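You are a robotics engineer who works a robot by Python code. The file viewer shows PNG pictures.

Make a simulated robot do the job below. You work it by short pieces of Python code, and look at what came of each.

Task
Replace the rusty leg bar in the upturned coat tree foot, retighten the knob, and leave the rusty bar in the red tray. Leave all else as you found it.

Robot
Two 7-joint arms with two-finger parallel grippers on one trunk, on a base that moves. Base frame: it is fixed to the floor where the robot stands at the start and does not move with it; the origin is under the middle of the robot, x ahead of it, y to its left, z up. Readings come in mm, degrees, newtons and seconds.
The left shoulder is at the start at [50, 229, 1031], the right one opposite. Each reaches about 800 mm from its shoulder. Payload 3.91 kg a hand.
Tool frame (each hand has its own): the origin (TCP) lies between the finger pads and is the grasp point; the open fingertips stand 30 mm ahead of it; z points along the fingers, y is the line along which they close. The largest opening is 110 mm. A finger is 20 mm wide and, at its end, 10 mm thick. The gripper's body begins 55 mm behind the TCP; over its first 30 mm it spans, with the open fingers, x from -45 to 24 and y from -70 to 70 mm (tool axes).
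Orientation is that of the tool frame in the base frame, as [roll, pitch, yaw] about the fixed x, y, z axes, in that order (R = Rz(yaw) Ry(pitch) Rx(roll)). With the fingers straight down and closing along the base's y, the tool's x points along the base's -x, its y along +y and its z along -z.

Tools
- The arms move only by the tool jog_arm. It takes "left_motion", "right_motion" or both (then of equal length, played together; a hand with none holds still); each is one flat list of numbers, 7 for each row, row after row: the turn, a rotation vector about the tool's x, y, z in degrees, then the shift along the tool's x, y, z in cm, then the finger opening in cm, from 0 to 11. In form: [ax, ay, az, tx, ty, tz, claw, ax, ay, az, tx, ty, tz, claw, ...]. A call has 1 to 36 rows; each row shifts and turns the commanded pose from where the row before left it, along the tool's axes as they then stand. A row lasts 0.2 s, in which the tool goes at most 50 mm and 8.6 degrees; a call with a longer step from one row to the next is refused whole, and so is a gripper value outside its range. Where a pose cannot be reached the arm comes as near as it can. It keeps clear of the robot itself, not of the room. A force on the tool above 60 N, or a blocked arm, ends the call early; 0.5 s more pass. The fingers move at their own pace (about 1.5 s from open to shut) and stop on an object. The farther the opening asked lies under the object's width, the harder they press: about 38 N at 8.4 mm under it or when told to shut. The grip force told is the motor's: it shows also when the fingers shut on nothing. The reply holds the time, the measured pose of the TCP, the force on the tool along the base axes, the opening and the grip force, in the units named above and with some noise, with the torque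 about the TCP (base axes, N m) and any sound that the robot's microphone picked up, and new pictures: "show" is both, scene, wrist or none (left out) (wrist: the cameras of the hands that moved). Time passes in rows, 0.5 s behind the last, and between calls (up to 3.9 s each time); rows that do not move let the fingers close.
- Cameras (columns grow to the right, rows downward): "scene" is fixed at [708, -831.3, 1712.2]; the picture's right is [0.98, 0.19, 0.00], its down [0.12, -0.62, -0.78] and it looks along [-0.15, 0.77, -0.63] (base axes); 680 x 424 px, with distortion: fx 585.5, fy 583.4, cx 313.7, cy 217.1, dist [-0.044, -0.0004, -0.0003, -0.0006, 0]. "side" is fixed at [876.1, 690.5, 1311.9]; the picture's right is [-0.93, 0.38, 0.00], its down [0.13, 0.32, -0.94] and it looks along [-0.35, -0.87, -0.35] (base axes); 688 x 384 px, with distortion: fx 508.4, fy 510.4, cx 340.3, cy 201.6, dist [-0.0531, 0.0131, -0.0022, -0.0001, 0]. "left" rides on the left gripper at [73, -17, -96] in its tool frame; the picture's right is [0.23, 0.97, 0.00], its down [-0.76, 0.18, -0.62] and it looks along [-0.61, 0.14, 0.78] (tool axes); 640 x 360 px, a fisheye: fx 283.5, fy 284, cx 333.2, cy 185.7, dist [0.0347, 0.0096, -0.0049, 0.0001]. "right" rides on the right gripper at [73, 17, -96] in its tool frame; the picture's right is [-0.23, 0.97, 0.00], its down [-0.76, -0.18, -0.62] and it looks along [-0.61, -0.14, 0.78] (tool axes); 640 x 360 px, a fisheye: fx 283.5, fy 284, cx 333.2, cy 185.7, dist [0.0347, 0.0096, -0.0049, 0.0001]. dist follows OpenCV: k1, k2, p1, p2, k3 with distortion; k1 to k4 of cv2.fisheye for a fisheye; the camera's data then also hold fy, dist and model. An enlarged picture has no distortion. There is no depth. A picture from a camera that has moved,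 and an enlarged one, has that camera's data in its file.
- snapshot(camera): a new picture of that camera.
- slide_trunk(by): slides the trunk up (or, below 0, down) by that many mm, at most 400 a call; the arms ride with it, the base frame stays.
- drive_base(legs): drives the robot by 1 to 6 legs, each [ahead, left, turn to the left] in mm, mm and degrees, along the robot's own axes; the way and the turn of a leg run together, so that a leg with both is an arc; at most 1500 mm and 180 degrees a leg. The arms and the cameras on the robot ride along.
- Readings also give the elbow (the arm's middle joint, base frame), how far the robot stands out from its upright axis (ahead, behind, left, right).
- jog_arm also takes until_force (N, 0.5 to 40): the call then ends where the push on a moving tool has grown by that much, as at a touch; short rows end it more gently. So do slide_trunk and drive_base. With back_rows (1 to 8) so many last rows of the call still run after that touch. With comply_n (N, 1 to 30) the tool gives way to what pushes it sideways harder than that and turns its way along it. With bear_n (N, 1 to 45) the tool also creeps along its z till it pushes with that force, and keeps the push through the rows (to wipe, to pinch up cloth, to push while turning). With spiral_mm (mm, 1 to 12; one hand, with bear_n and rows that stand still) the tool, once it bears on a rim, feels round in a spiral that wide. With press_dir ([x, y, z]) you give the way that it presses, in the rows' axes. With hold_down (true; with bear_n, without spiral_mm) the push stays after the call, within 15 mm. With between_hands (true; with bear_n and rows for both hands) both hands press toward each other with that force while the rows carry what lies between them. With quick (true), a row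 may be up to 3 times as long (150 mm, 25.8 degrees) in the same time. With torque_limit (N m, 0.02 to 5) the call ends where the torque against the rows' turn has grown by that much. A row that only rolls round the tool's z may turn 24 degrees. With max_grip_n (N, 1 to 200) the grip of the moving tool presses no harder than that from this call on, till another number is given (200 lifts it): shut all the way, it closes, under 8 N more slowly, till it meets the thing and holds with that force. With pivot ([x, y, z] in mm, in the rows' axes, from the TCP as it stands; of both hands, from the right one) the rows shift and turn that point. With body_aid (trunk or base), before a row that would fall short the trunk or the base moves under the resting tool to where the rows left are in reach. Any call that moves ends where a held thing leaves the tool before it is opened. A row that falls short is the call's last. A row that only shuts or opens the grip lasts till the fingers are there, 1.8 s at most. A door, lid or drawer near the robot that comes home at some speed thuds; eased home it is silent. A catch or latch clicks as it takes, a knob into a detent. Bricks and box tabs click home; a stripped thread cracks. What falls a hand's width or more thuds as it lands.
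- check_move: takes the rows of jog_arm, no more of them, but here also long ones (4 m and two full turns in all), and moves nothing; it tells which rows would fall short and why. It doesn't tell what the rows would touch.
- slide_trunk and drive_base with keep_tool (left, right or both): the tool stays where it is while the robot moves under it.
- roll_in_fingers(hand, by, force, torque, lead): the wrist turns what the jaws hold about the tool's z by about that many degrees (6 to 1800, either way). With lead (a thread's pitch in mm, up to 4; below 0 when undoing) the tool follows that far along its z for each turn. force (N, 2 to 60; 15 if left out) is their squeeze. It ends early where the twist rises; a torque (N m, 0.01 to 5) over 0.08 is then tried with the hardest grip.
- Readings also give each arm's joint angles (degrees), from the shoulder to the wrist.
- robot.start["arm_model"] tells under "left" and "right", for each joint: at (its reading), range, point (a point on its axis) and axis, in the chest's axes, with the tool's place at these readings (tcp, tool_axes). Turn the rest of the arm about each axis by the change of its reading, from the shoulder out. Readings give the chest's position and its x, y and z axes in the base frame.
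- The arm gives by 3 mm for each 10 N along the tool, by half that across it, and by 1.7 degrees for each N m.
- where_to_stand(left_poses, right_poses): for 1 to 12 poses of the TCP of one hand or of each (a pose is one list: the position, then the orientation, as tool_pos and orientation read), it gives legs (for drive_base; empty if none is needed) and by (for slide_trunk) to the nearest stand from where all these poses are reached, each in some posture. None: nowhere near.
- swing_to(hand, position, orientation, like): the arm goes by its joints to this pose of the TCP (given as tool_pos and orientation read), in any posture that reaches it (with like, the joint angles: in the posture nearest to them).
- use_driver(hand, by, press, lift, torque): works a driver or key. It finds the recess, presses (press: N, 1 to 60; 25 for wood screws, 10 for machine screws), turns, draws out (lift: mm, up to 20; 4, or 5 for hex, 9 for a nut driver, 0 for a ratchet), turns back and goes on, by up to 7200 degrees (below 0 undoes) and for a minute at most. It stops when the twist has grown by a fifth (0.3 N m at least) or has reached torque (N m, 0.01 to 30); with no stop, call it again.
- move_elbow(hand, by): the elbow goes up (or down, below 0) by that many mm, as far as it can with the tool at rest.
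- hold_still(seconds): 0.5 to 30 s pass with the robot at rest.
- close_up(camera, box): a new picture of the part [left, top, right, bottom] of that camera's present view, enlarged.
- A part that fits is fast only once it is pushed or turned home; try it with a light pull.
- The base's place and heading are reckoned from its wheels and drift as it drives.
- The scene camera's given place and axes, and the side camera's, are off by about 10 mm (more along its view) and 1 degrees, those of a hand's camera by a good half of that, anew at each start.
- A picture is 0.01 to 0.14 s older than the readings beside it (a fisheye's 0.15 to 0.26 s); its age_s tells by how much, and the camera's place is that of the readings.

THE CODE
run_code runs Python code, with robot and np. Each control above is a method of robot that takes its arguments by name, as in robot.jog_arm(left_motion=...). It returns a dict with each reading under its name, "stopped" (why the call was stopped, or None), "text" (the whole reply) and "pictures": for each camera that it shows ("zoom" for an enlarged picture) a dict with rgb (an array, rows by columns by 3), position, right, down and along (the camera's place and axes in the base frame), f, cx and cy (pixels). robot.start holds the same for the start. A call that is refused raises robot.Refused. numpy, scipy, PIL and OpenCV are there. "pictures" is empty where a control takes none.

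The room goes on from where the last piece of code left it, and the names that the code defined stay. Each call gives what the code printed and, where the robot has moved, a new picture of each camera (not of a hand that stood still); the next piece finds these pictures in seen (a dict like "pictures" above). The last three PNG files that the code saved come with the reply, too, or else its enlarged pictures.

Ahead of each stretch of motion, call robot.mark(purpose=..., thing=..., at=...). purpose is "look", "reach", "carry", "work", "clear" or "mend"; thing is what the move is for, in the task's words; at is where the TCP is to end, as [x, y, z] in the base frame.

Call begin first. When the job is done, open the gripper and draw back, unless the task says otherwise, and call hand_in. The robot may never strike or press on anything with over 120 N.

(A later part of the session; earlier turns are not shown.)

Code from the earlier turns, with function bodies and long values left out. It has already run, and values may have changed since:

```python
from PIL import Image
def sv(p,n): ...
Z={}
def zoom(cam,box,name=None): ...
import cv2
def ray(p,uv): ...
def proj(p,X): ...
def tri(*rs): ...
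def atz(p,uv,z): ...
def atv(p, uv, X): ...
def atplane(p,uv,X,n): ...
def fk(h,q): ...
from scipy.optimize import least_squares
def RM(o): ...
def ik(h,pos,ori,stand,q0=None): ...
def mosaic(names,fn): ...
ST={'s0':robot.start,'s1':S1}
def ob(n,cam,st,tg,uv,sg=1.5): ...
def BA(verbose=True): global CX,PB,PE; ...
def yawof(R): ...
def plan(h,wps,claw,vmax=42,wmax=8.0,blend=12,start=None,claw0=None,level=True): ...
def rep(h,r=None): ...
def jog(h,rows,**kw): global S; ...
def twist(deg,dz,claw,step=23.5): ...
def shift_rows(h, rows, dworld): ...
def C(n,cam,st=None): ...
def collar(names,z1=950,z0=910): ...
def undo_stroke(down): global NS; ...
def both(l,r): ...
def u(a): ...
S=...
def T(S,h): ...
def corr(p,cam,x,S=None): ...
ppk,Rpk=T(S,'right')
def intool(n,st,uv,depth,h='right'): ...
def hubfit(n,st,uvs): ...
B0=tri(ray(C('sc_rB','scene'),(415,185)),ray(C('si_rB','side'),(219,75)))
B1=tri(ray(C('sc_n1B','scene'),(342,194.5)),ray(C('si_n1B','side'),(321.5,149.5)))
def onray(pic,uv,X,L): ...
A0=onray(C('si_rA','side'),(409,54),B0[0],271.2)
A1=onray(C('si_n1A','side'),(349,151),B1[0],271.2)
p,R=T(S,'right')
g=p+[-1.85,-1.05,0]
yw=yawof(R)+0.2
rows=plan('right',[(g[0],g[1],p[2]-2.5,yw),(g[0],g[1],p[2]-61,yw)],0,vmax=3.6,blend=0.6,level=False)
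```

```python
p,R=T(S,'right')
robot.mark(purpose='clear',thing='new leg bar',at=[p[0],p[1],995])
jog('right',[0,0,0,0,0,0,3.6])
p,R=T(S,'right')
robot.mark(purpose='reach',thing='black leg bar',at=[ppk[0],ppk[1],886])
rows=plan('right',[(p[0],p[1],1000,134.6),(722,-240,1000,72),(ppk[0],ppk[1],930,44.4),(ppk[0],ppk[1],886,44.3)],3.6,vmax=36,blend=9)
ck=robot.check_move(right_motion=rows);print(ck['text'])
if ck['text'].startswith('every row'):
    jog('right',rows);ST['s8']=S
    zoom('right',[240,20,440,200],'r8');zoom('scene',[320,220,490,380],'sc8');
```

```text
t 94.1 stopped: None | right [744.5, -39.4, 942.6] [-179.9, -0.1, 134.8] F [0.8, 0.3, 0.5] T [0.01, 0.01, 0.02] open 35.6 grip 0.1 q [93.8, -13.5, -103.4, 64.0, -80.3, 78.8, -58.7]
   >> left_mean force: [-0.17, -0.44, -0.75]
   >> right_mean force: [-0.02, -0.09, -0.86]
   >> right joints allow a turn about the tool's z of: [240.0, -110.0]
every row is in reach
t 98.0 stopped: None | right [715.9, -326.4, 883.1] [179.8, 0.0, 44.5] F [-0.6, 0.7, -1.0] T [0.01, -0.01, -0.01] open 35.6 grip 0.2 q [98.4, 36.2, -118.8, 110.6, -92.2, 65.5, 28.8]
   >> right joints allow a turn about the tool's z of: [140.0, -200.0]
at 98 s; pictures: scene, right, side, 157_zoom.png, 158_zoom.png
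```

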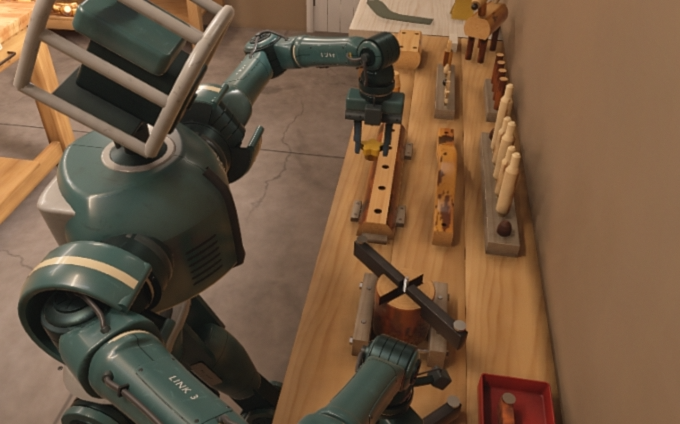

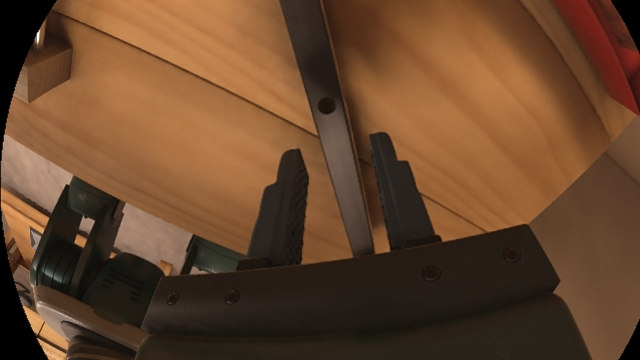

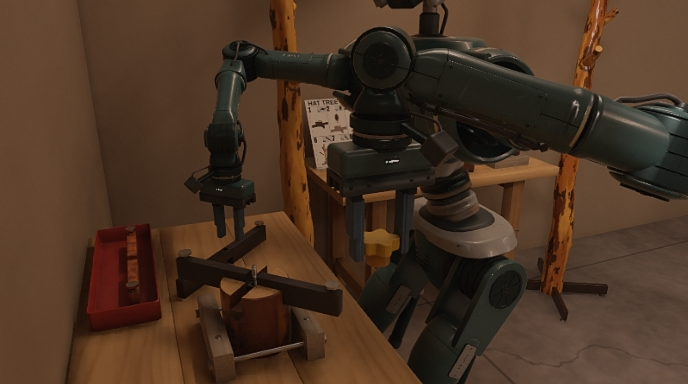

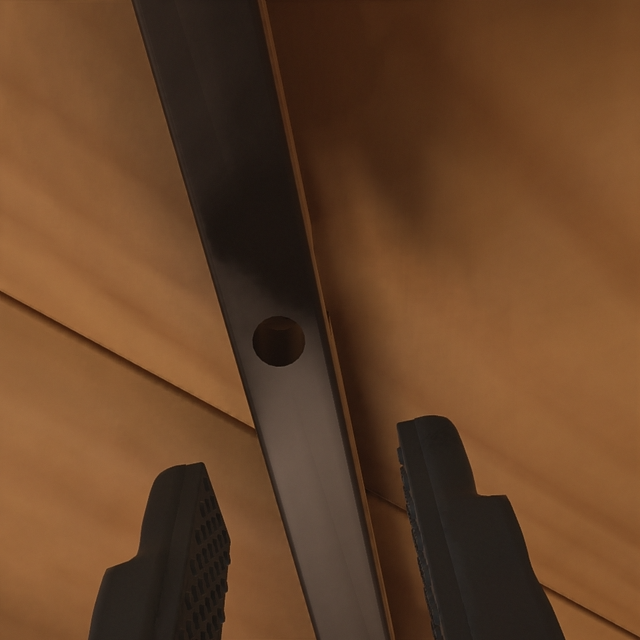

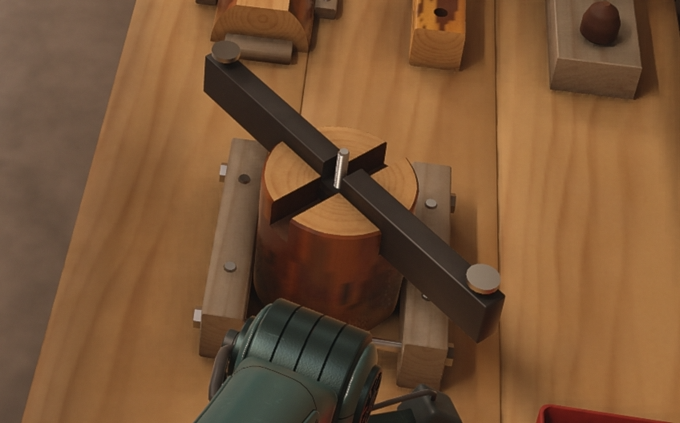

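```python
p,R=T(S,'right');d=p[2]-837.7;h=intool('r8','s8',(278.5,341),d);print(p,h)
for uv in [(131,0),(317,639),(257,0),(386,639)]: print(intool('r8','s8',uv,d+.5))
g=p+R@[h[0]-23.0,h[1],0]
robot.mark(purpose='reach',thing='black leg bar',at=[g[0],g[1],856])
jog('right',plan('right',[(g[0],g[1],856.0,44.4)],2.8,vmax=14,level=False)+[0,0,0,0,0,0,0]*3);ST['bg2']=S
zoom('right',[240,70,440,250],'r_bg2');
```

```text
[ 716.17 -326.05  883.57] [23.64 -0.6  45.87]
[80.65 -9.69 46.37]
[-56.65  -9.93  46.37]
[76.39  8.9  46.37]
[-60.73   7.46  46.37]
t 100.2 stopped: None | right [717.1, -325.0, 856.8] [179.8, 0.1, 44.0] F [-0.2, 1.3, -0.6] T [-0.02, -0.02, 0.06] open 18.5 grip 38.3 q [94.9, 34.9, -120.0, 108.6, -95.3, 63.2, 29.8]
   >> left_mean force: [0.01, 0.27, -0.62]
   >> right_mean force: [0.02, 0.49, 0.06]
   >> right joints allow a turn about the tool's z of: [140.0, -200.0]
at 100 s; pictures: scene, right, side, 161_zoom.png
```

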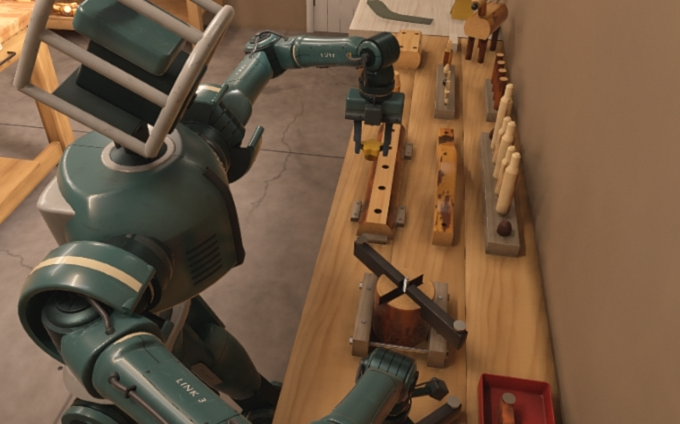

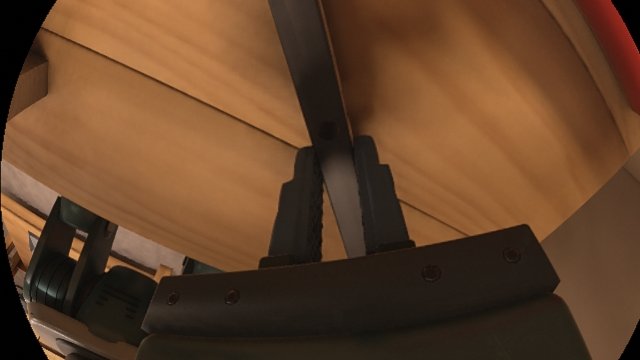

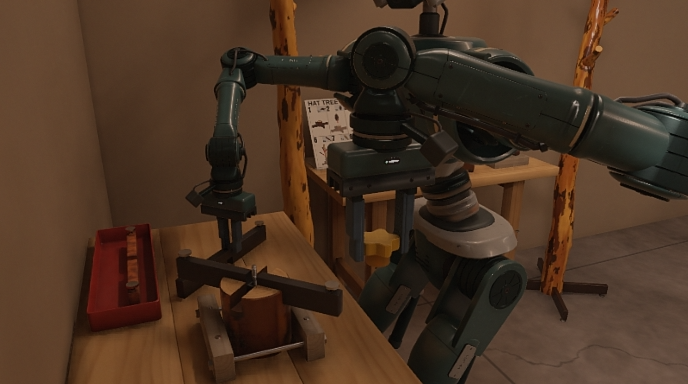

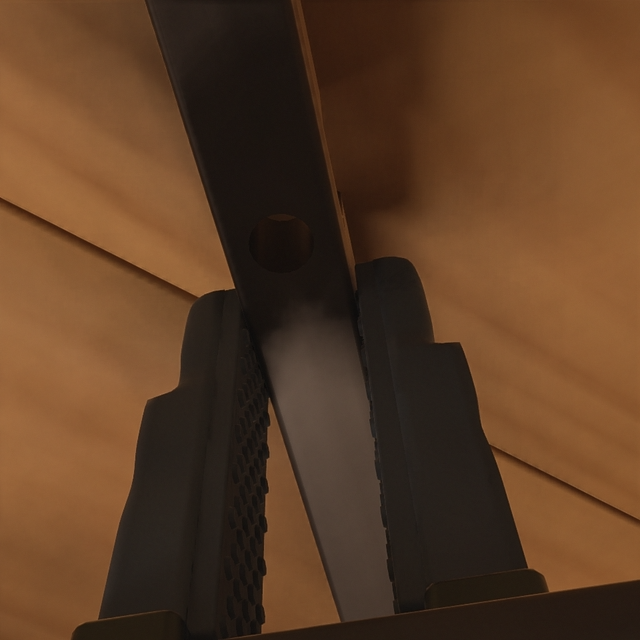

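```python
p,R=T(S,'right')
robot.mark(purpose='carry',thing='black leg bar',at=[713.6,-39.8,942])
rows=plan('right',[(p[0],p[1],985,44.3),(716,-295,1024,44.3),(713.6,-44,1024,44.3),(713.6,-39.8,998,44.3)],0,vmax=34,blend=9)
ck=robot.check_move(right_motion=rows);print(ck['text'])
if ck['text'].startswith('every row'):
    jog('right',rows);ST['b1']=S
    zoom('right',[240,20,440,200],'r_b1')
    zoom('scene',[410,200,520,270],'sc_b1A');zoom('scene',[300,255,410,325],'sc_b1B');zoom('side',[150,240,260,305],'si_b1A');zoom('side',[235,180,345,245],'si_b1B')
    Image.fromarray(Z['r_b1']['rgb']).save('a.png');mosaic(['sc_b1A','sc_b1B'],'b.png');mosaic(['si_b1A','si_b1B'],'c.png')
```

```text
every row is in reach
t 103.8 stopped: None | right [711.3, -39.6, 998.7] [179.9, 0.0, 44.4] F [0.0, -0.7, -3.6] T [-0.07, 0.04, 0.0] open 18.5 grip 38.1 q [104.1, -11.7, -103.4, 73.6, -71.9, 78.8, 37.4]
   >> right joints allow a turn about the tool's z of: [140.0, -210.0]
at 104 s; pictures: scene, right, side, a.png, b.png, c.png
```

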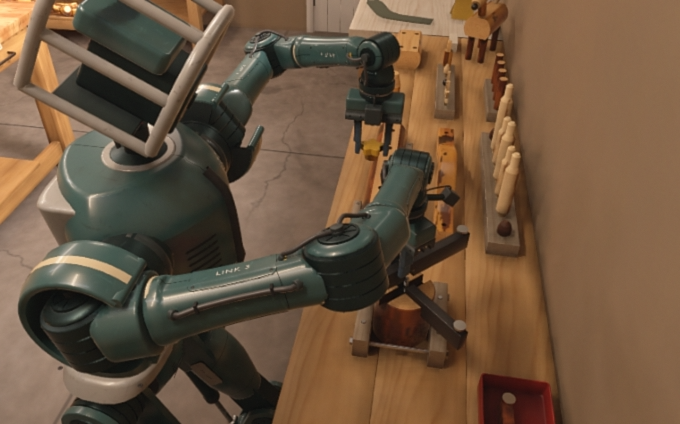

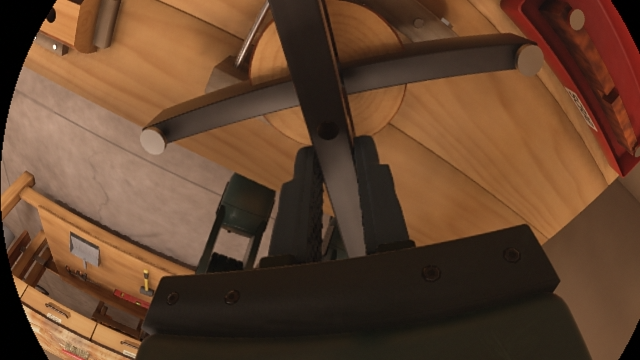

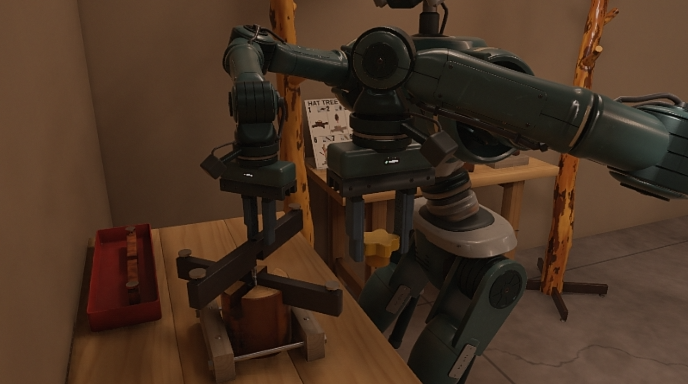

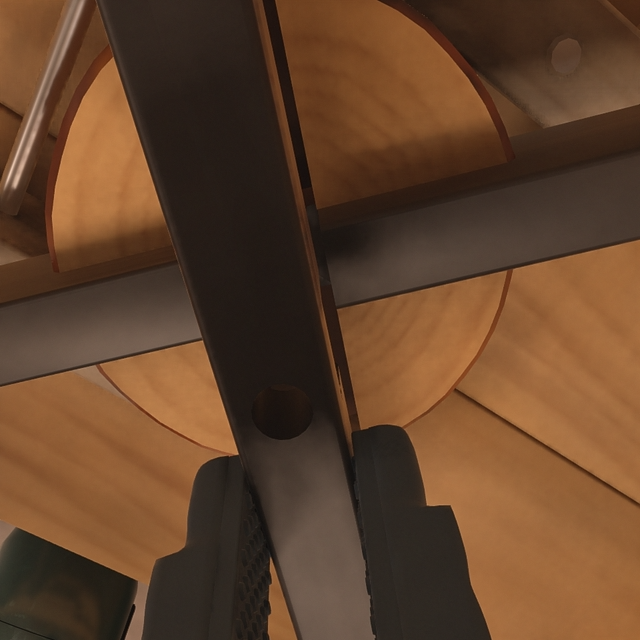

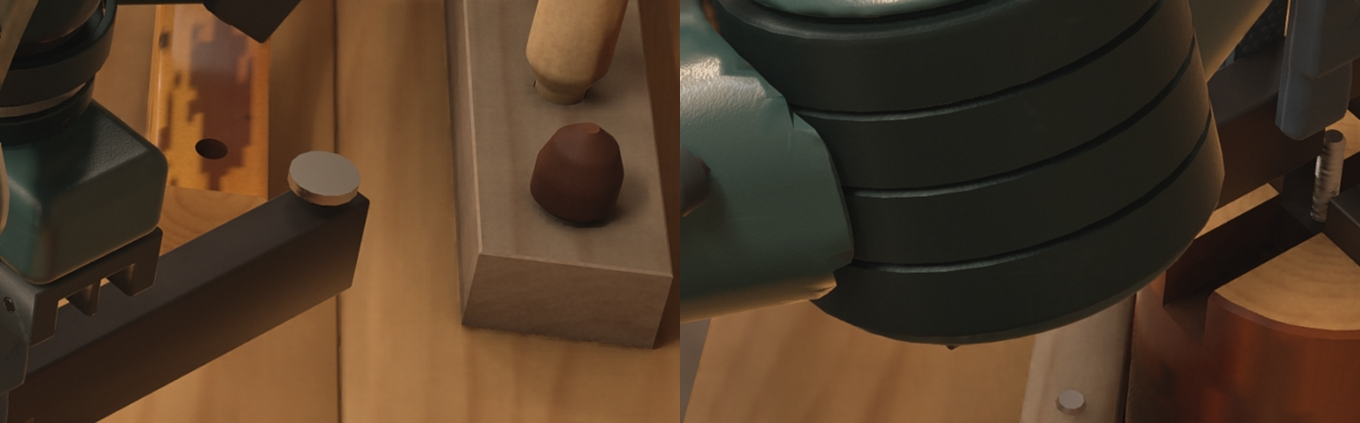

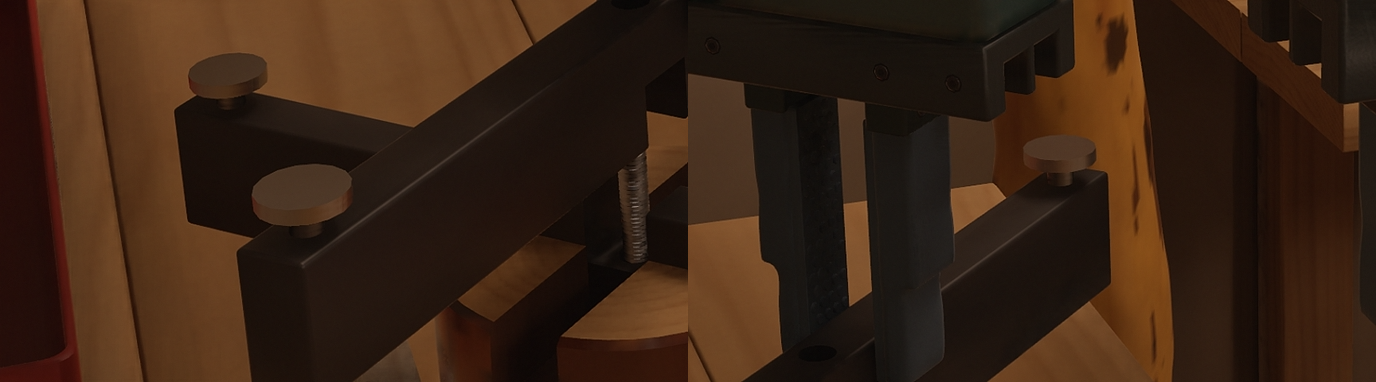

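```python
A0=tri(ray(C('sc2','scene'),(618,146)),ray(C('si_foot','side'),(221,227)))
A1=tri(ray(C('sc_b1A','scene'),(324.5,173.5)),ray(C('si_b1A','side'),(302,188)));print(A0,A1,A1[0]-A0[0])
def onray(pic,uv,X,L,s=-1):
    o,d=ray(pic,uv);b=d@(o-X);return o+d*(-b+s*np.sqrt(b*b-((o-X)@(o-X)-L*L)))
B0=onray(C('si2','side'),(544,141),A0[0],271.2,1);B1=onray(C('si_b1B','side'),(1059.5-688,148),A1[0],271.2,1);print(B0,B1,B1-B0,'centre',(B1-B0+A1[0]-A0[0])/2)
p,R=T(S,'right');print(p)
q=C('r5','right','s5');a=np.array([atz(q,uv,910) for uv in[(59,282),(529,173)]]);st=atz(q,(293,320),937.7);d0=a[1]-a[0]
q=C('r_b1','right','b1');b=np.array([atz(q,uv,910) for uv in[(58,272),(509,162)]]);d1=b[1]-b[0]
st1=b.mean(0)+st-a.mean(0);print('stud',st1,'hole',p+R@[22.5,0,36],'off',p+R@[22.5,0,36]-st1,np.degrees(np.arctan2(d0[1],d0[0]))+90,np.degrees(np.arctan2(d1[1],d1[0]))+90,np.linalg.norm(d0),np.linalg.norm(d1))
```

```text
(array([825.86,  71.97, 933.76]), [0.3, 0.3]) (array([823.23,  71.03, 990.96]), [0.4, 0.4]) [-2.63 -0.95 57.19]
[ 632.77 -118.45  934.86] [ 630.1  -119.37  991.02] [-2.67 -0.91 56.16] centre [-2.65 -0.93 56.67]
[711.01 -39.49 997.87]
stud [729.36 -22.16 937.7 ] hole [727.13 -23.8  961.87] off [-2.24 -1.64 24.17] 44.33683867950913 44.48573587329061 105.74768106169915 105.19514022103503
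at 104 s; pictures: none, as the robot has not moved
```

```python
g=p+[2.5,1.15,0];yw=yawof(R)+0.05
robot.mark(purpose='carry',thing='black leg bar',at=[g[0],g[1],942])
rows=plan('right',[(g[0],g[1],p[2]-6,yw),(g[0],g[1],p[2]-60,yw)],0,vmax=3.6,blend=0.6,level=False)
jog('right',rows,until_force=7);ST['b2']=S
zoom('right',[240,70,440,250],'r_b2');zoom('side',[200,215,315,290],'si_b2');
```

```text
t 108.3 stopped: stopped in row 19 (right hand): the force on the tool changed by as much as was asked; the commanded pose now lies on the row's line, as far along as the tool got | right [715.6, -39.6, 941.4] [179.9, 0.1, 44.5] F [0.9, 0.9, -2.3] T [-0.08, 0.07, -0.02] open 18.5 grip 38.0 q [98.4, -13.0, -107.9, 72.1, -75.7, 74.1, 37.3]
   >> right joints allow a turn about the tool's z of: [140.0, -210.0]
   >> stopped in row 19 (right hand): the force on the tool changed by as much as was asked; the commanded pose now lies on the row's line, as far along as the tool got
at 108 s; pictures: scene, right, side, 172_zoom.png, 173_zoom.png
```

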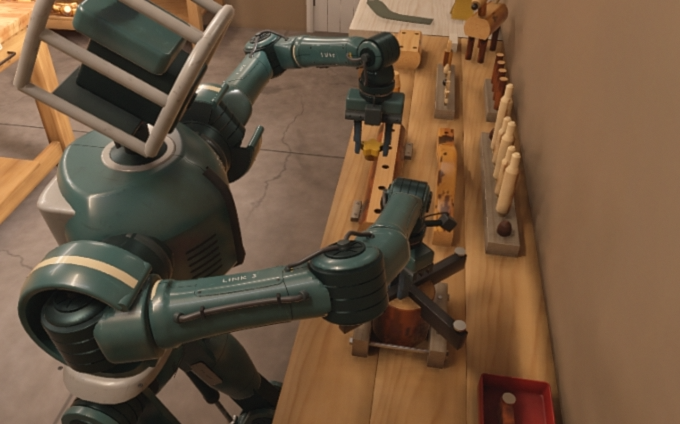

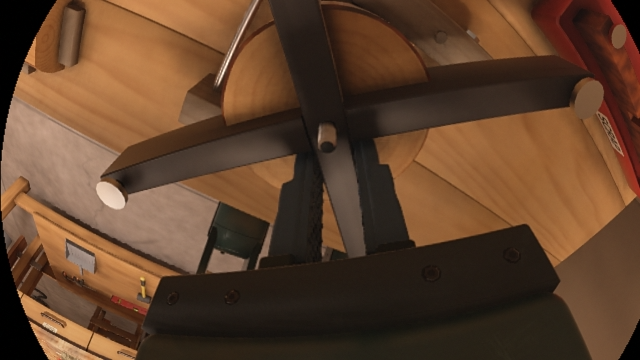

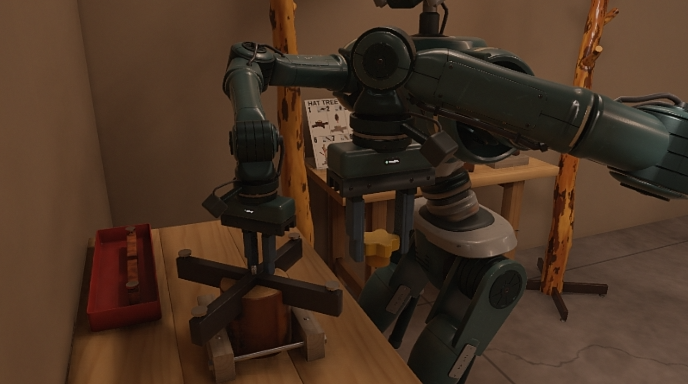

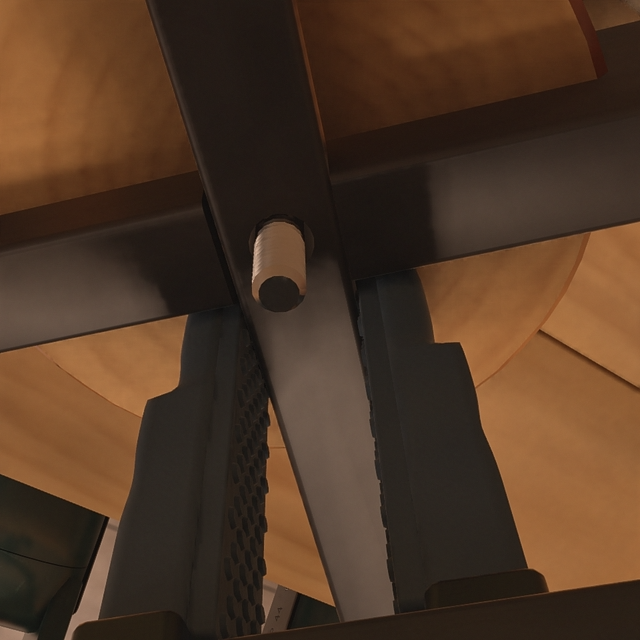

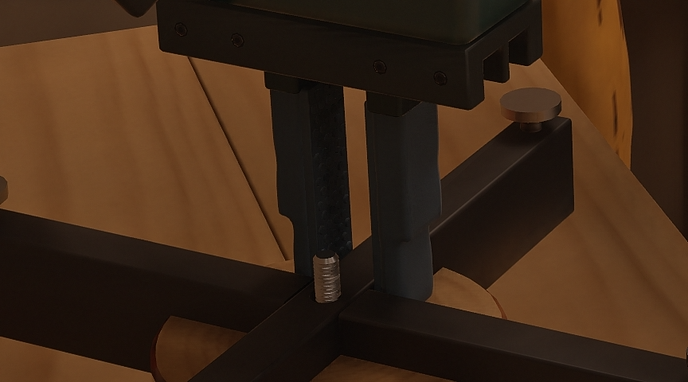

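```python
p,R=T(S,'right')
robot.mark(purpose='clear',thing='black leg bar',at=[600,-340,1090])
jog('right',[0,0,0,0,0,0.04,0]+[0,0,0,0,0,0,3.8])
p,R=T(S,'right');print(T(ST['kfree'],'left')[0],T(ST['kup'],'left')[0])
r=plan('right',[(p[0],p[1],1005,44.5),(600,-340,1090,60)],3.8,vmax=38,blend=9)
l=[0,0,0,0,0,0,3.5]*5+plan('left',[(728,-19,1030,90.5),(729.5,-22.4,987,90.5)],3.5,vmax=30,blend=9)
l,r=both(l,r);ck=robot.check_move(left_motion=l,right_motion=r);print(len(l)//7,ck['text'])
if ck['text'].startswith('every row'):
    robot.mark(purpose='carry',thing='knob',at=[729.5,-22.4,987])
    S=robot.jog_arm(left_motion=l,right_motion=r);rep('left');rep('right');ST['k1']=S
    zoom('left',[230,80,430,250],'l_k1');zoom('side',[195,215,310,285],'si_k1');zoom('scene',[355,225,465,300],'sc_k1');
```

```text
t 108.9 stopped: None | right [714.6, -38.9, 940.4] [179.9, 0.1, 44.5] F [0.6, -0.5, -0.4] T [-0.02, 0.04, -0.01] open 37.7 grip 0.2 q [98.3, -13.1, -108.0, 72.0, -75.7, 74.1, 37.2]
   >> right joints allow a turn about the tool's z of: [140.0, -210.0]
[729.33 -22.62 970.73] [ 728.56  -22.68 1026.02]
18 every row is in reach
t 113.0 stopped: None | left [729.9, -23.1, 987.8] [180.0, 0.1, 90.4] F [0.9, -0.2, -0.7] T [0.03, 0.02, 0.0] open 46.3 grip 37.8 q [107.9, 41.4, -111.0, 111.2, -80.5, 77.1, 156.6]
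   >> left joints allow a turn about the tool's z of: [330.0, -10.0]
   >> right joints allow a turn about the tool's z of: [170.0, -200.0]
t 113.0 stopped: None | right [599.0, -341.0, 1090.0] [179.7, -0.3, 59.8] F [-0.4, -0.6, -0.5] T [0.0, -0.01, -0.03] open 37.7 grip 0.0 q [119.1, 50.2, -95.4, 134.7, -65.1, 89.2, 23.5]
   >> left joints allow a turn about the tool's z of: [330.0, -10.0]
   >> right joints allow a turn about the tool's z of: [170.0, -200.0]
at 113 s; pictures: scene, right, left, side, 178_zoom.png, 179_zoom.png, 180_zoom.png
```

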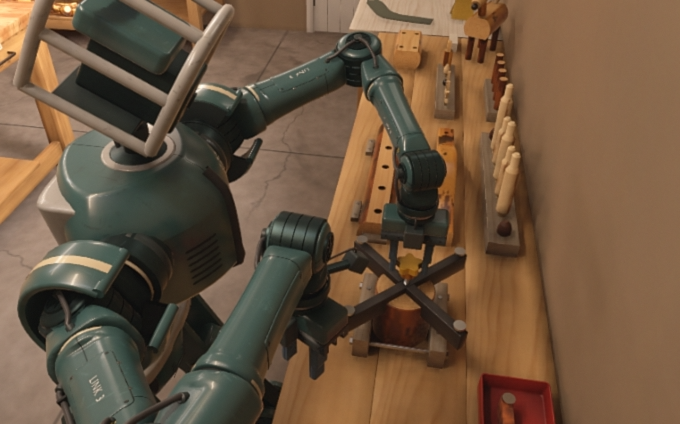

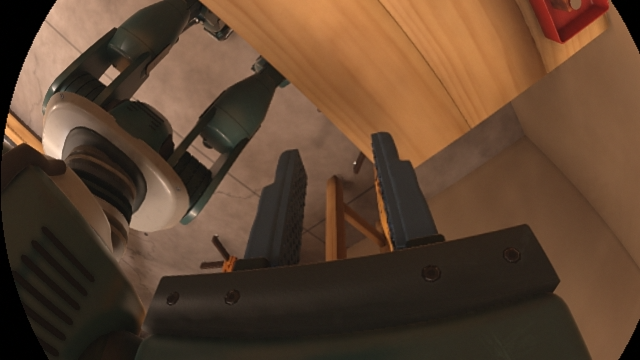

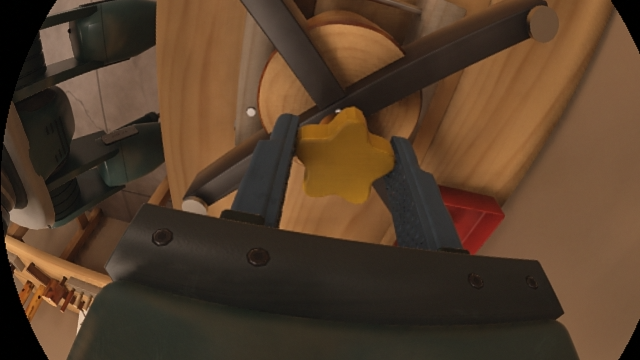

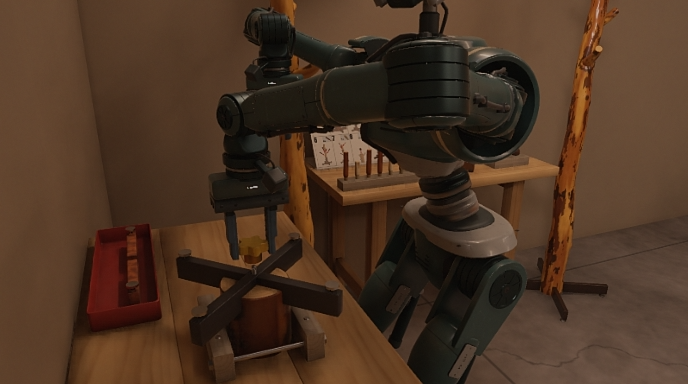

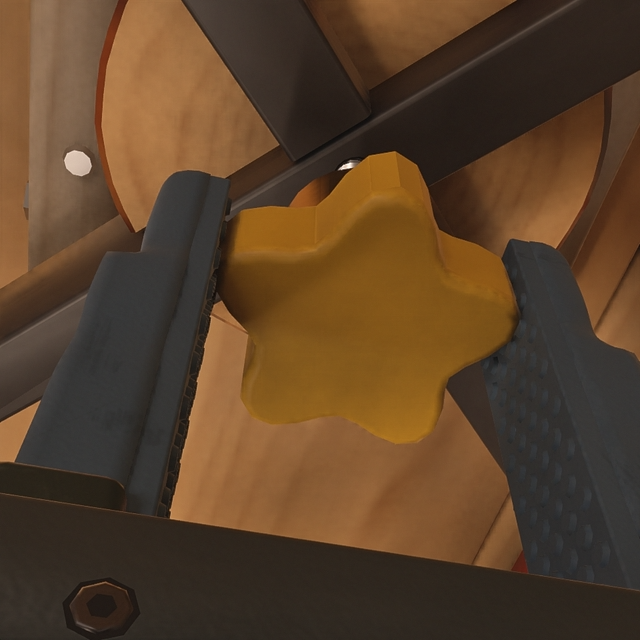

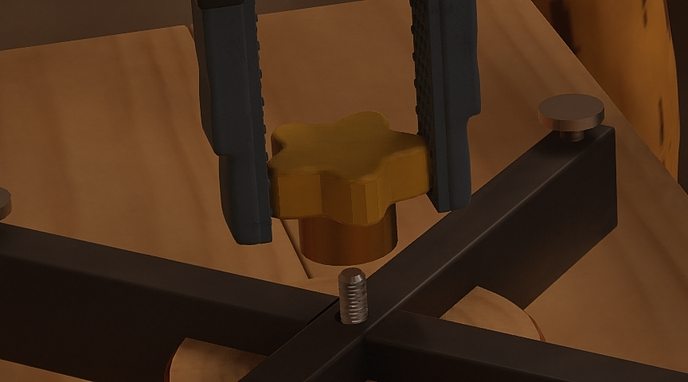

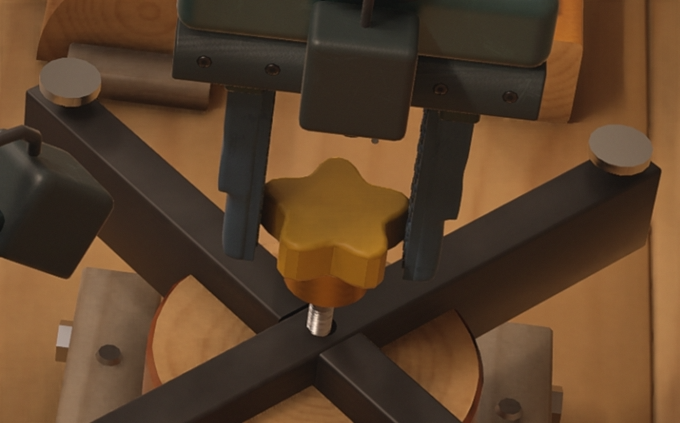

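```python
def crop(n,b,k=5,gain=2.0):
    im=Z[n]['rgb'][b[1]:b[3],b[0]:b[2]];return cv2.resize(np.clip(im*gain,0,255).astype(np.uint8),None,fx=k,fy=k,interpolation=cv2.INTER_CUBIC)
th=np.radians(np.arange(0,360,2));circ=13.6*np.c_[np.cos(th),np.sin(th),0*th]
def fitcollar(obs):
    def f(c):
        r=[]
        for q,uc,vb in obs:
            uv=proj(q,c+circ);r+=[(uv[:,0].min()+uv[:,0].max())/2-uc,uv[:,1].max()-vb]
        return r
    s=least_squares(f,[729,-23,940.]);return s.x,s.fun
c0=fitcollar([(C('si2','side'),352.3,343.5),(C('sc2','scene'),320,356)]);c1=fitcollar([(C('si_k1','side'),349,265),(C('sc_k1','scene'),326.5,308)]);print(c0,c1,c1[0]-c0[0])
ims=[]
for n,cam,c,b in [('si2','side',c0[0],[295,270,410,355]),('sc2','scene',c0[0],[262,285,377,370]),('si_k1','side',c1[0],[292,195,407,280]),('sc_k1','scene',c1[0],[268,237,383,322])]:
    im=crop(n,b)
    for uv in proj(C(n,cam),c+circ[::6]): cv2.circle(im,(int((uv[0]-b[0]+.5)*5),int((uv[1]-b[1]+.5)*5)),1,(0,255,0),-1)
    ims.append(im)
Image.fromarray(np.vstack([np.hstack(ims[:2]),np.hstack(ims[2:])])).save('m.png')
```

```text
(array([729.41, -23.76, 923.45]), array([-0.24,  0.04, -0.23, -0.07])) (array([729.29, -24.55, 946.51]), array([-0.51,  0.1 , -0.56, -0.17])) [-0.12 -0.8  23.06]
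at 113 s; pictures: m.png
```

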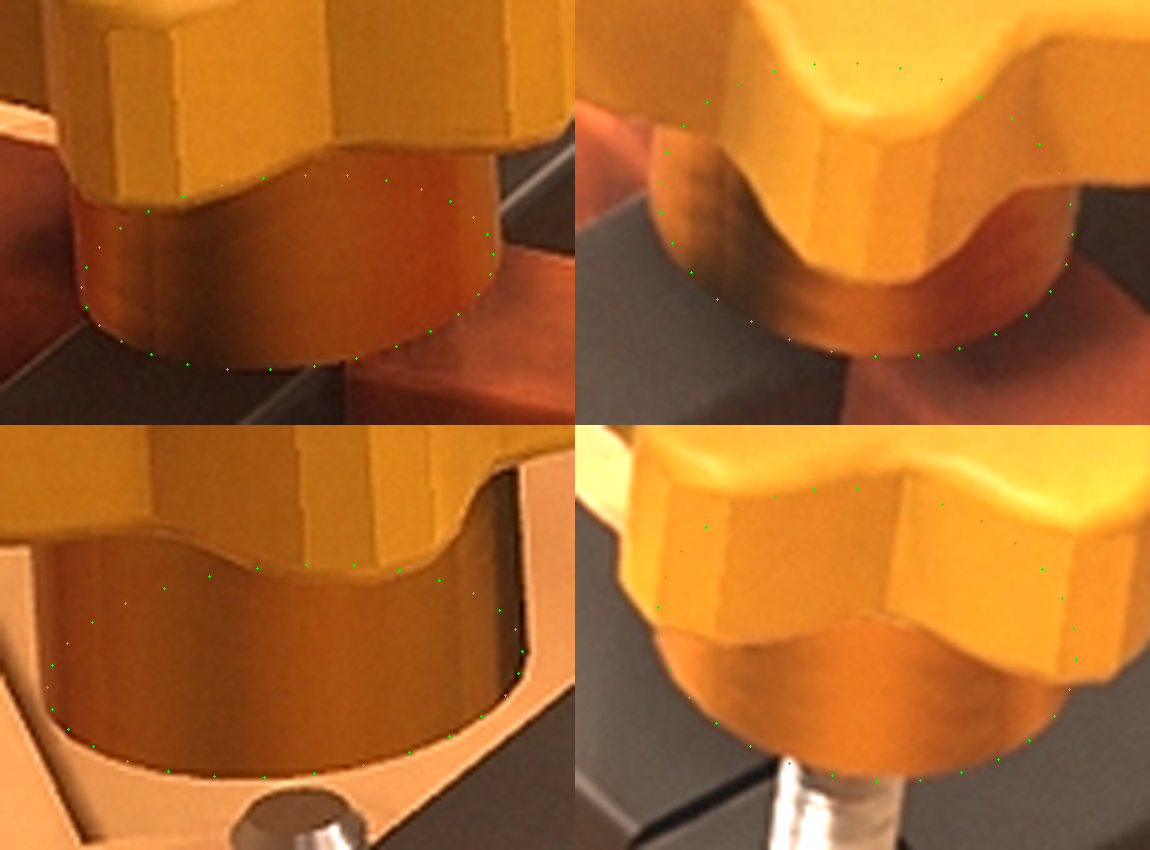

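```python
p,R=T(S,'left');g=p+[0.1,0.6,0];yw=yawof(R)
robot.mark(purpose='carry',thing='knob',at=[g[0],g[1],p[2]-18])
jog('left',plan('left',[(g[0],g[1],p[2]-4,yw),(g[0],g[1],p[2]-23,yw)],3.5,vmax=2.6,blend=0.5,level=False),until_force=5);ST['k2']=S
print(T(S,'left')[0]-p)
zoom('side',[195,215,310,285],'si_k2');zoom('left',[230,80,430,250],'l_k2');Image.fromarray(Z['l_k2']['rgb']).save('a.png');collar(['su4','su5','si_k2'])
```

```text
t 115.7 stopped: stopped in row 11 (left hand): the force on the tool changed by as much as was asked; the commanded pose now lies on the row's line, as far along as the tool got | left [729.3, -21.8, 968.7] [180.0, 0.0, 90.4] F [-0.9, 0.5, 0.3] T [0.0, -0.03, 0.03] open 46.3 grip 37.7 q [105.9, 41.2, -112.0, 111.2, -82.8, 75.4, 157.1]
   >> left joints allow a turn about the tool's z of: [330.0, -10.0]
   >> stopped in row 11 (left hand): the force on the tool changed by as much as was asked; the commanded pose now lies on the row's line, as far along as the tool got
[ -0.22   0.88 -18.54]
at 116 s; pictures: scene, left, side, a.png, m.png
```

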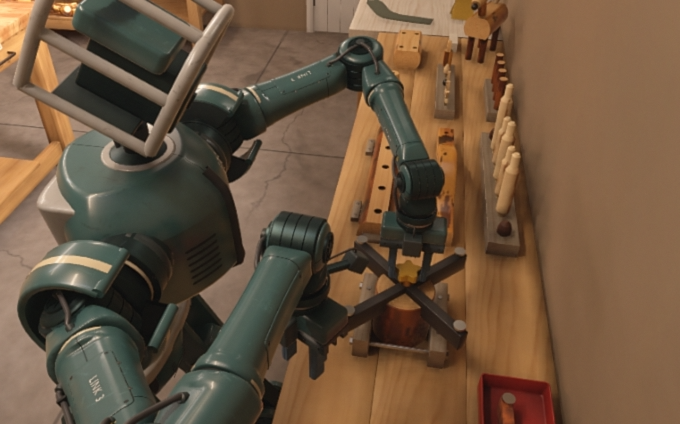

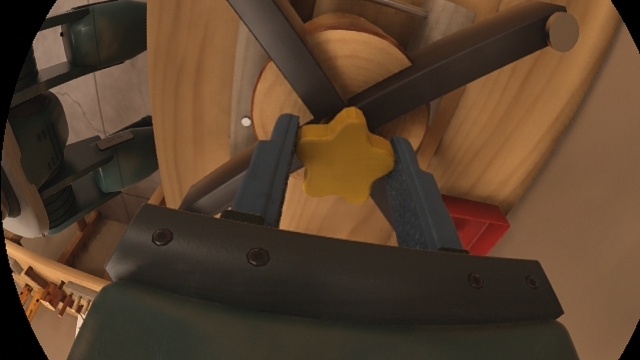

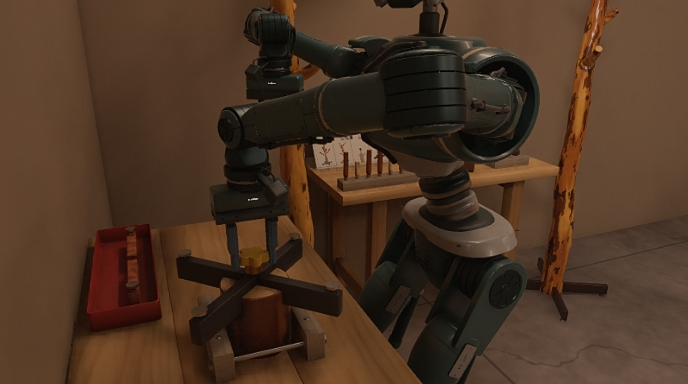

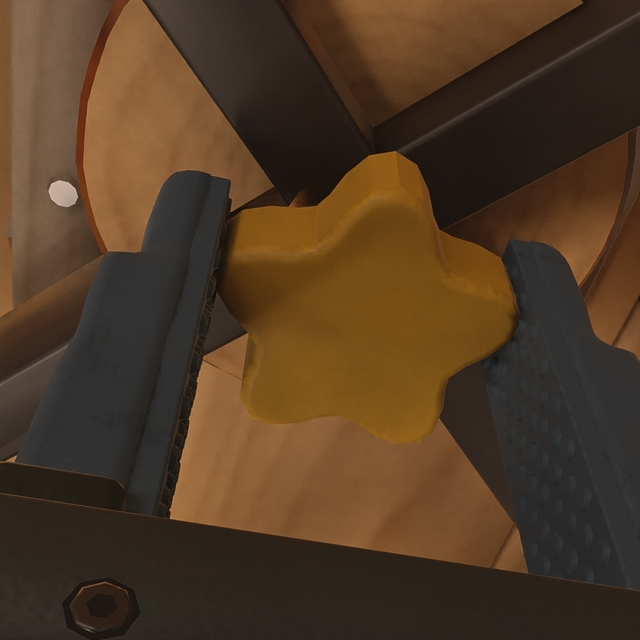

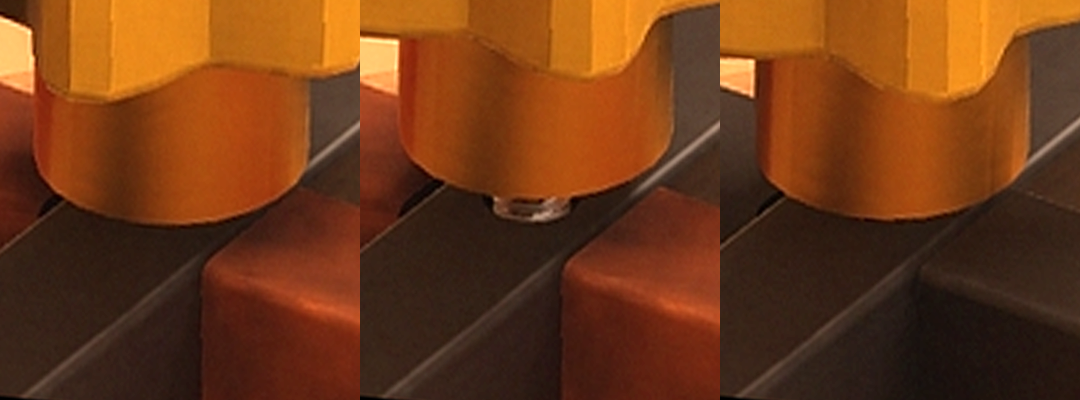

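```python
robot.mark(purpose='work',thing='knob',at=[729.3,-22.3,967.5])
tw=np.array(twist(324,1.1,3.5)).reshape(-1,7);tw[0,5]+=0.08
jog('left',tw.ravel(),torque_limit=0.4)
zoom('side',[195,215,310,285],'t1');zoom('left',[230,80,430,250],'l_t1');Image.fromarray(Z['l_t1']['rgb']).save('a.png');collar(['si_k2','t1'])
```

```text
t 118.9 stopped: None | left [728.3, -22.5, 969.2] [179.9, -0.2, 126.3] F [-2.7, -2.1, -0.4] T [0.01, 0.16, 0.05] open 46.3 grip 37.5 q [99.3, 42.7, -104.0, 111.3, -86.3, 80.6, -166.3]
   >> left joints allow a turn about the tool's z of: [0.0, -340.0]
at 119 s; pictures: scene, left, side, a.png, m.png
```

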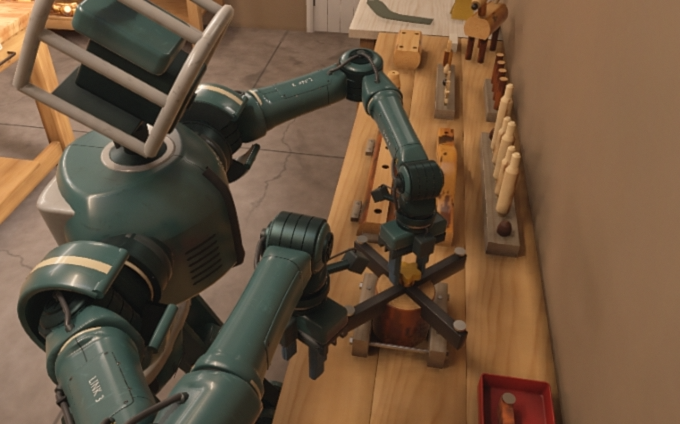

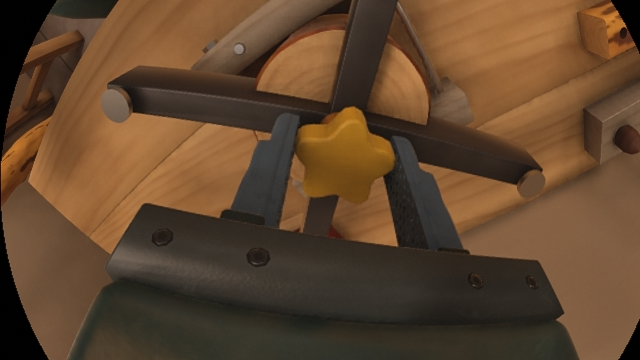

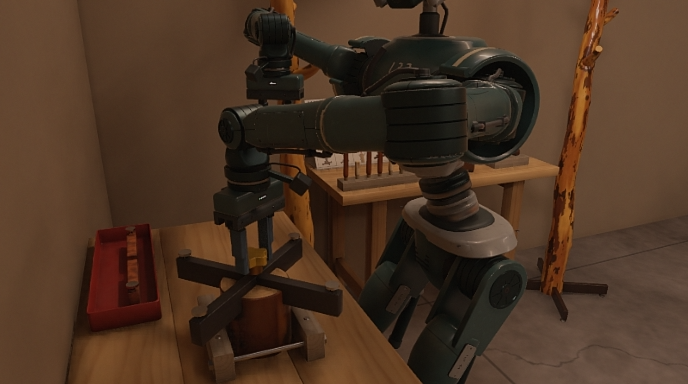

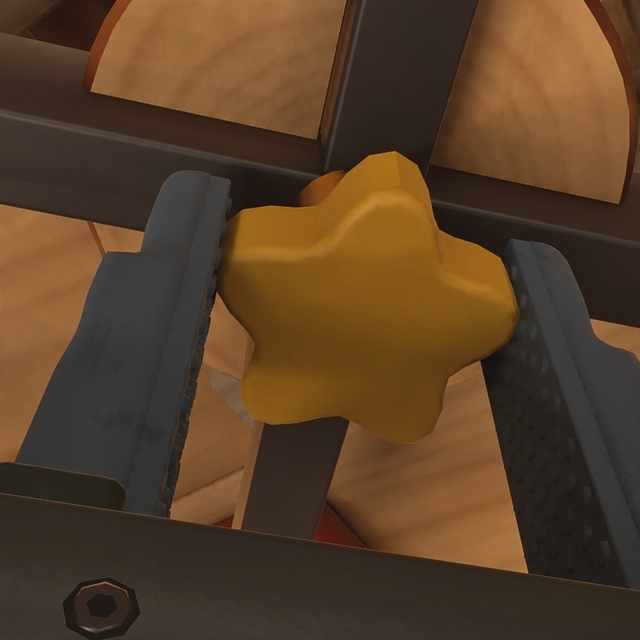

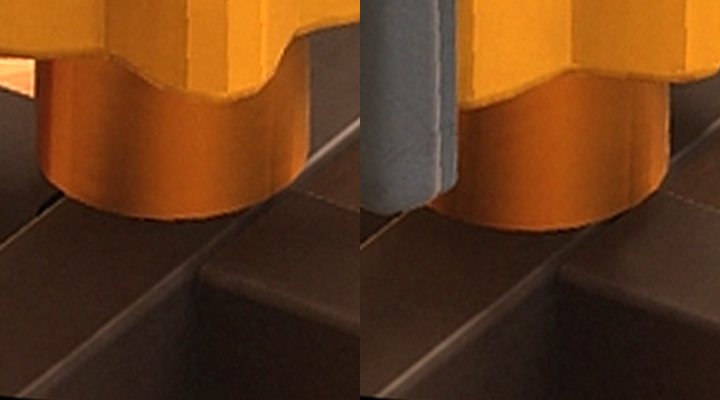

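```python
for i in (2,3,4):
    robot.mark(purpose='work',thing='knob',at=[729,-22.5,968.7-1.1*i])
    back=twist(-324,0.0,5.9)
    if i==2: back=shift_rows('left',back,[-0.2,-0.2,0])
    jog('left',[0,0,0,0,0,0,5.9]+back+[0,0,0,0,0,0,3.5])
    if S['stopped']: break
    jog('left',twist(324,1.2,3.5),torque_limit=0.4)
    zoom('side',[195,215,310,285],'t%d'%i)
    if S['stopped']: break
collar(['t1','t%d'%i,'si2'])
```

```text
t 123.3 stopped: None | left [730.0, -21.5, 966.5] [179.8, 0.1, 90.5] F [1.7, -0.2, -0.3] T [0.04, -0.06, -0.05] open 46.3 grip 37.5 q [104.6, 41.7, -110.8, 111.3, -83.8, 75.9, 157.4]
   >> left joints allow a turn about the tool's z of: [330.0, -10.0]
t 126.6 stopped: None | left [728.9, -22.8, 965.4] [179.9, -0.2, 126.2] F [-2.9, 0.4, 3.6] T [0.04, 0.02, 0.06] open 46.3 grip 38.2 q [98.6, 42.8, -104.0, 111.2, -87.0, 80.5, -166.3]
   >> left joints allow a turn about the tool's z of: [0.0, -340.0]
t 131.1 stopped: None | left [729.0, -22.1, 964.5] [179.9, 0.0, 90.5] F [-0.3, -0.1, 0.3] T [0.04, 0.04, 0.0] open 46.6 grip 37.6 q [103.2, 41.9, -109.7, 111.3, -84.8, 76.4, 157.6]
   >> left joints allow a turn about the tool's z of: [330.0, -10.0]
t 134.5 stopped: None | left [728.0, -22.1, 964.0] [179.8, -0.1, 126.2] F [-3.3, 0.5, 2.8] T [0.02, -0.05, 0.01] open 46.3 grip 37.5 q [98.0, 42.8, -103.6, 111.4, -87.6, 80.6, -166.1]
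   >> left joints allow a turn about the tool's z of: [0.0, -340.0]
t 138.8 stopped: None | left [729.5, -22.1, 963.3] [179.9, -0.2, 90.6] F [0.2, -0.9, 0.6] T [0.02, -0.02, 0.01] open 46.3 grip 38.1 q [103.4, 41.7, -110.1, 111.2, -84.6, 76.4, 157.8]
   >> left joints allow a turn about the tool's z of: [330.0, -10.0]
t 142.0 stopped: None | left [728.8, -22.1, 962.6] [179.9, -0.2, 126.5] F [-3.1, -0.8, 0.5] T [0.01, -0.04, 0.01] open 46.3 grip 37.9 q [98.0, 42.8, -104.0, 111.2, -87.6, 80.2, -166.1]
   >> left joints allow a turn about the tool's z of: [0.0, -340.0]
at 142 s; pictures: scene, left, side, m.png
```

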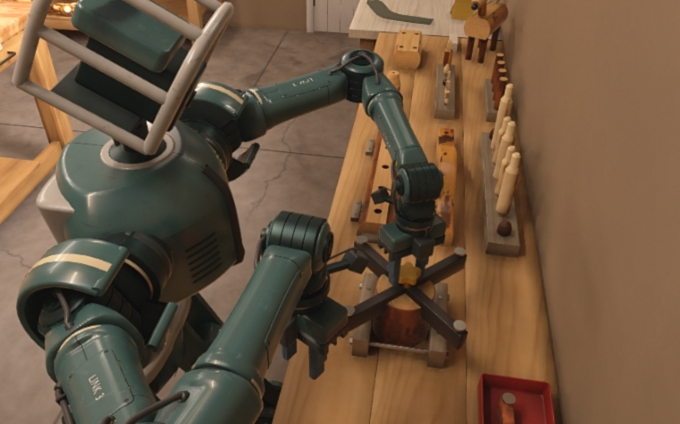

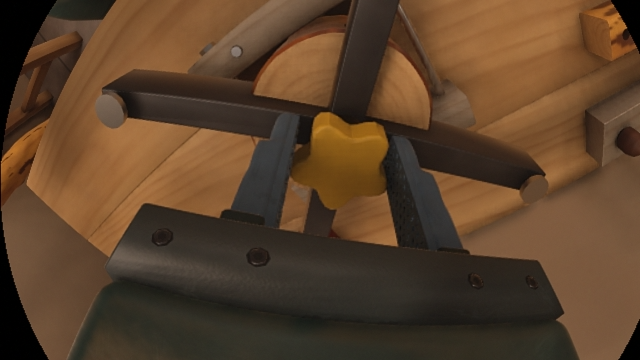

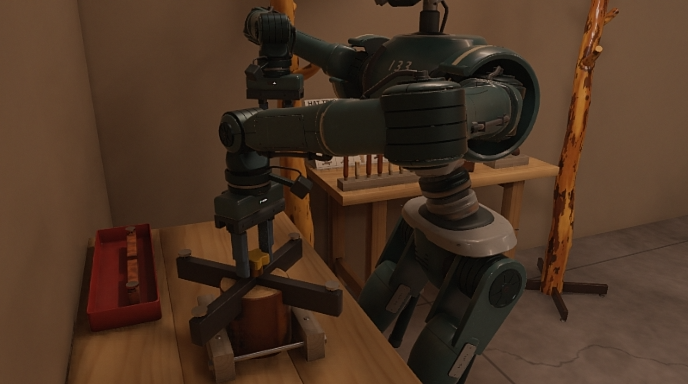

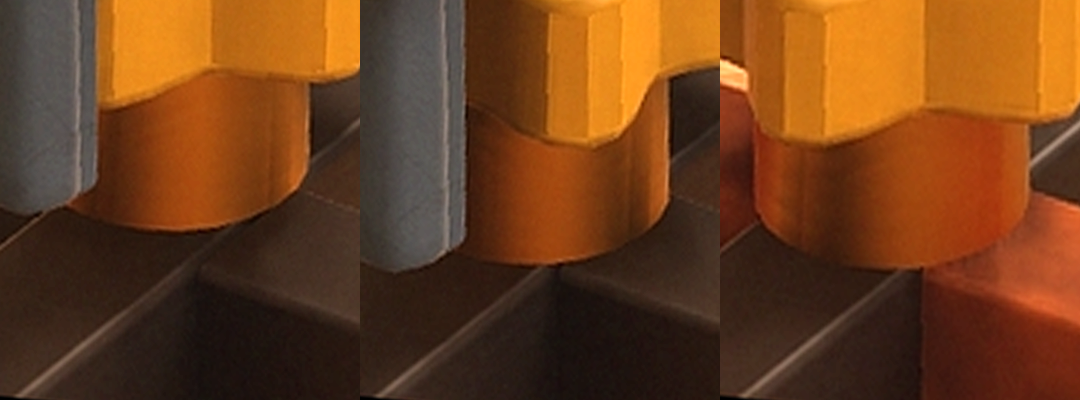

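```python
robot.mark(purpose='work',thing='knob',at=[729,-22.5,962.5])
jog('left',[0,0,0,0,0,0,5.9]+twist(-216,0,5.9)+[0,0,0,0,0,0,3.5]);j0=S['left_joint angles'][6]
jog('left',twist(92,0.35,3.5)+twist(18,0.06,3.5,step=10)+twist(96,0.3,3.5,step=3.3),torque_limit=0.8)
print('turned',j0-S['left_joint angles'][6])
zoom('side',[195,215,310,285],'t5');zoom('left',[230,80,430,250],'l_t5');Image.fromarray(Z['l_t5']['rgb']).save('a.png');collar(['t4','t5','si2'])
```

```text
t 145.6 stopped: None | left [728.9, -23.0, 962.1] [180.0, 0.0, -17.3] F [-1.6, -4.2, -0.9] T [-0.06, 0.02, -0.02] open 46.3 grip 38.1 q [101.5, 42.1, -107.9, 111.4, -85.7, 77.5, 50.2]
   >> left joints allow a turn about the tool's z of: [220.0, -120.0]
t 152.7 stopped: stopped in row 27 (left hand): the torque grew by the amount asked; the commanded pose is now the measured one | left [730.3, -24.6, 962.3] [-179.9, 0.1, 168.9] F [-0.4, -0.2, 0.2] T [-0.24, -0.19, -0.48] open 46.3 grip 38.1 q [97.9, 42.4, -103.8, 110.8, -87.6, 79.9, -123.6]
   >> left joints allow a turn about the tool's z of: [50.0, -290.0]
   >> stopped in row 27 (left hand): the torque grew by the amount asked; the commanded pose is now the measured one
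turned 173.8
at 153 s; pictures: scene, left, side, a.png, m.png
```

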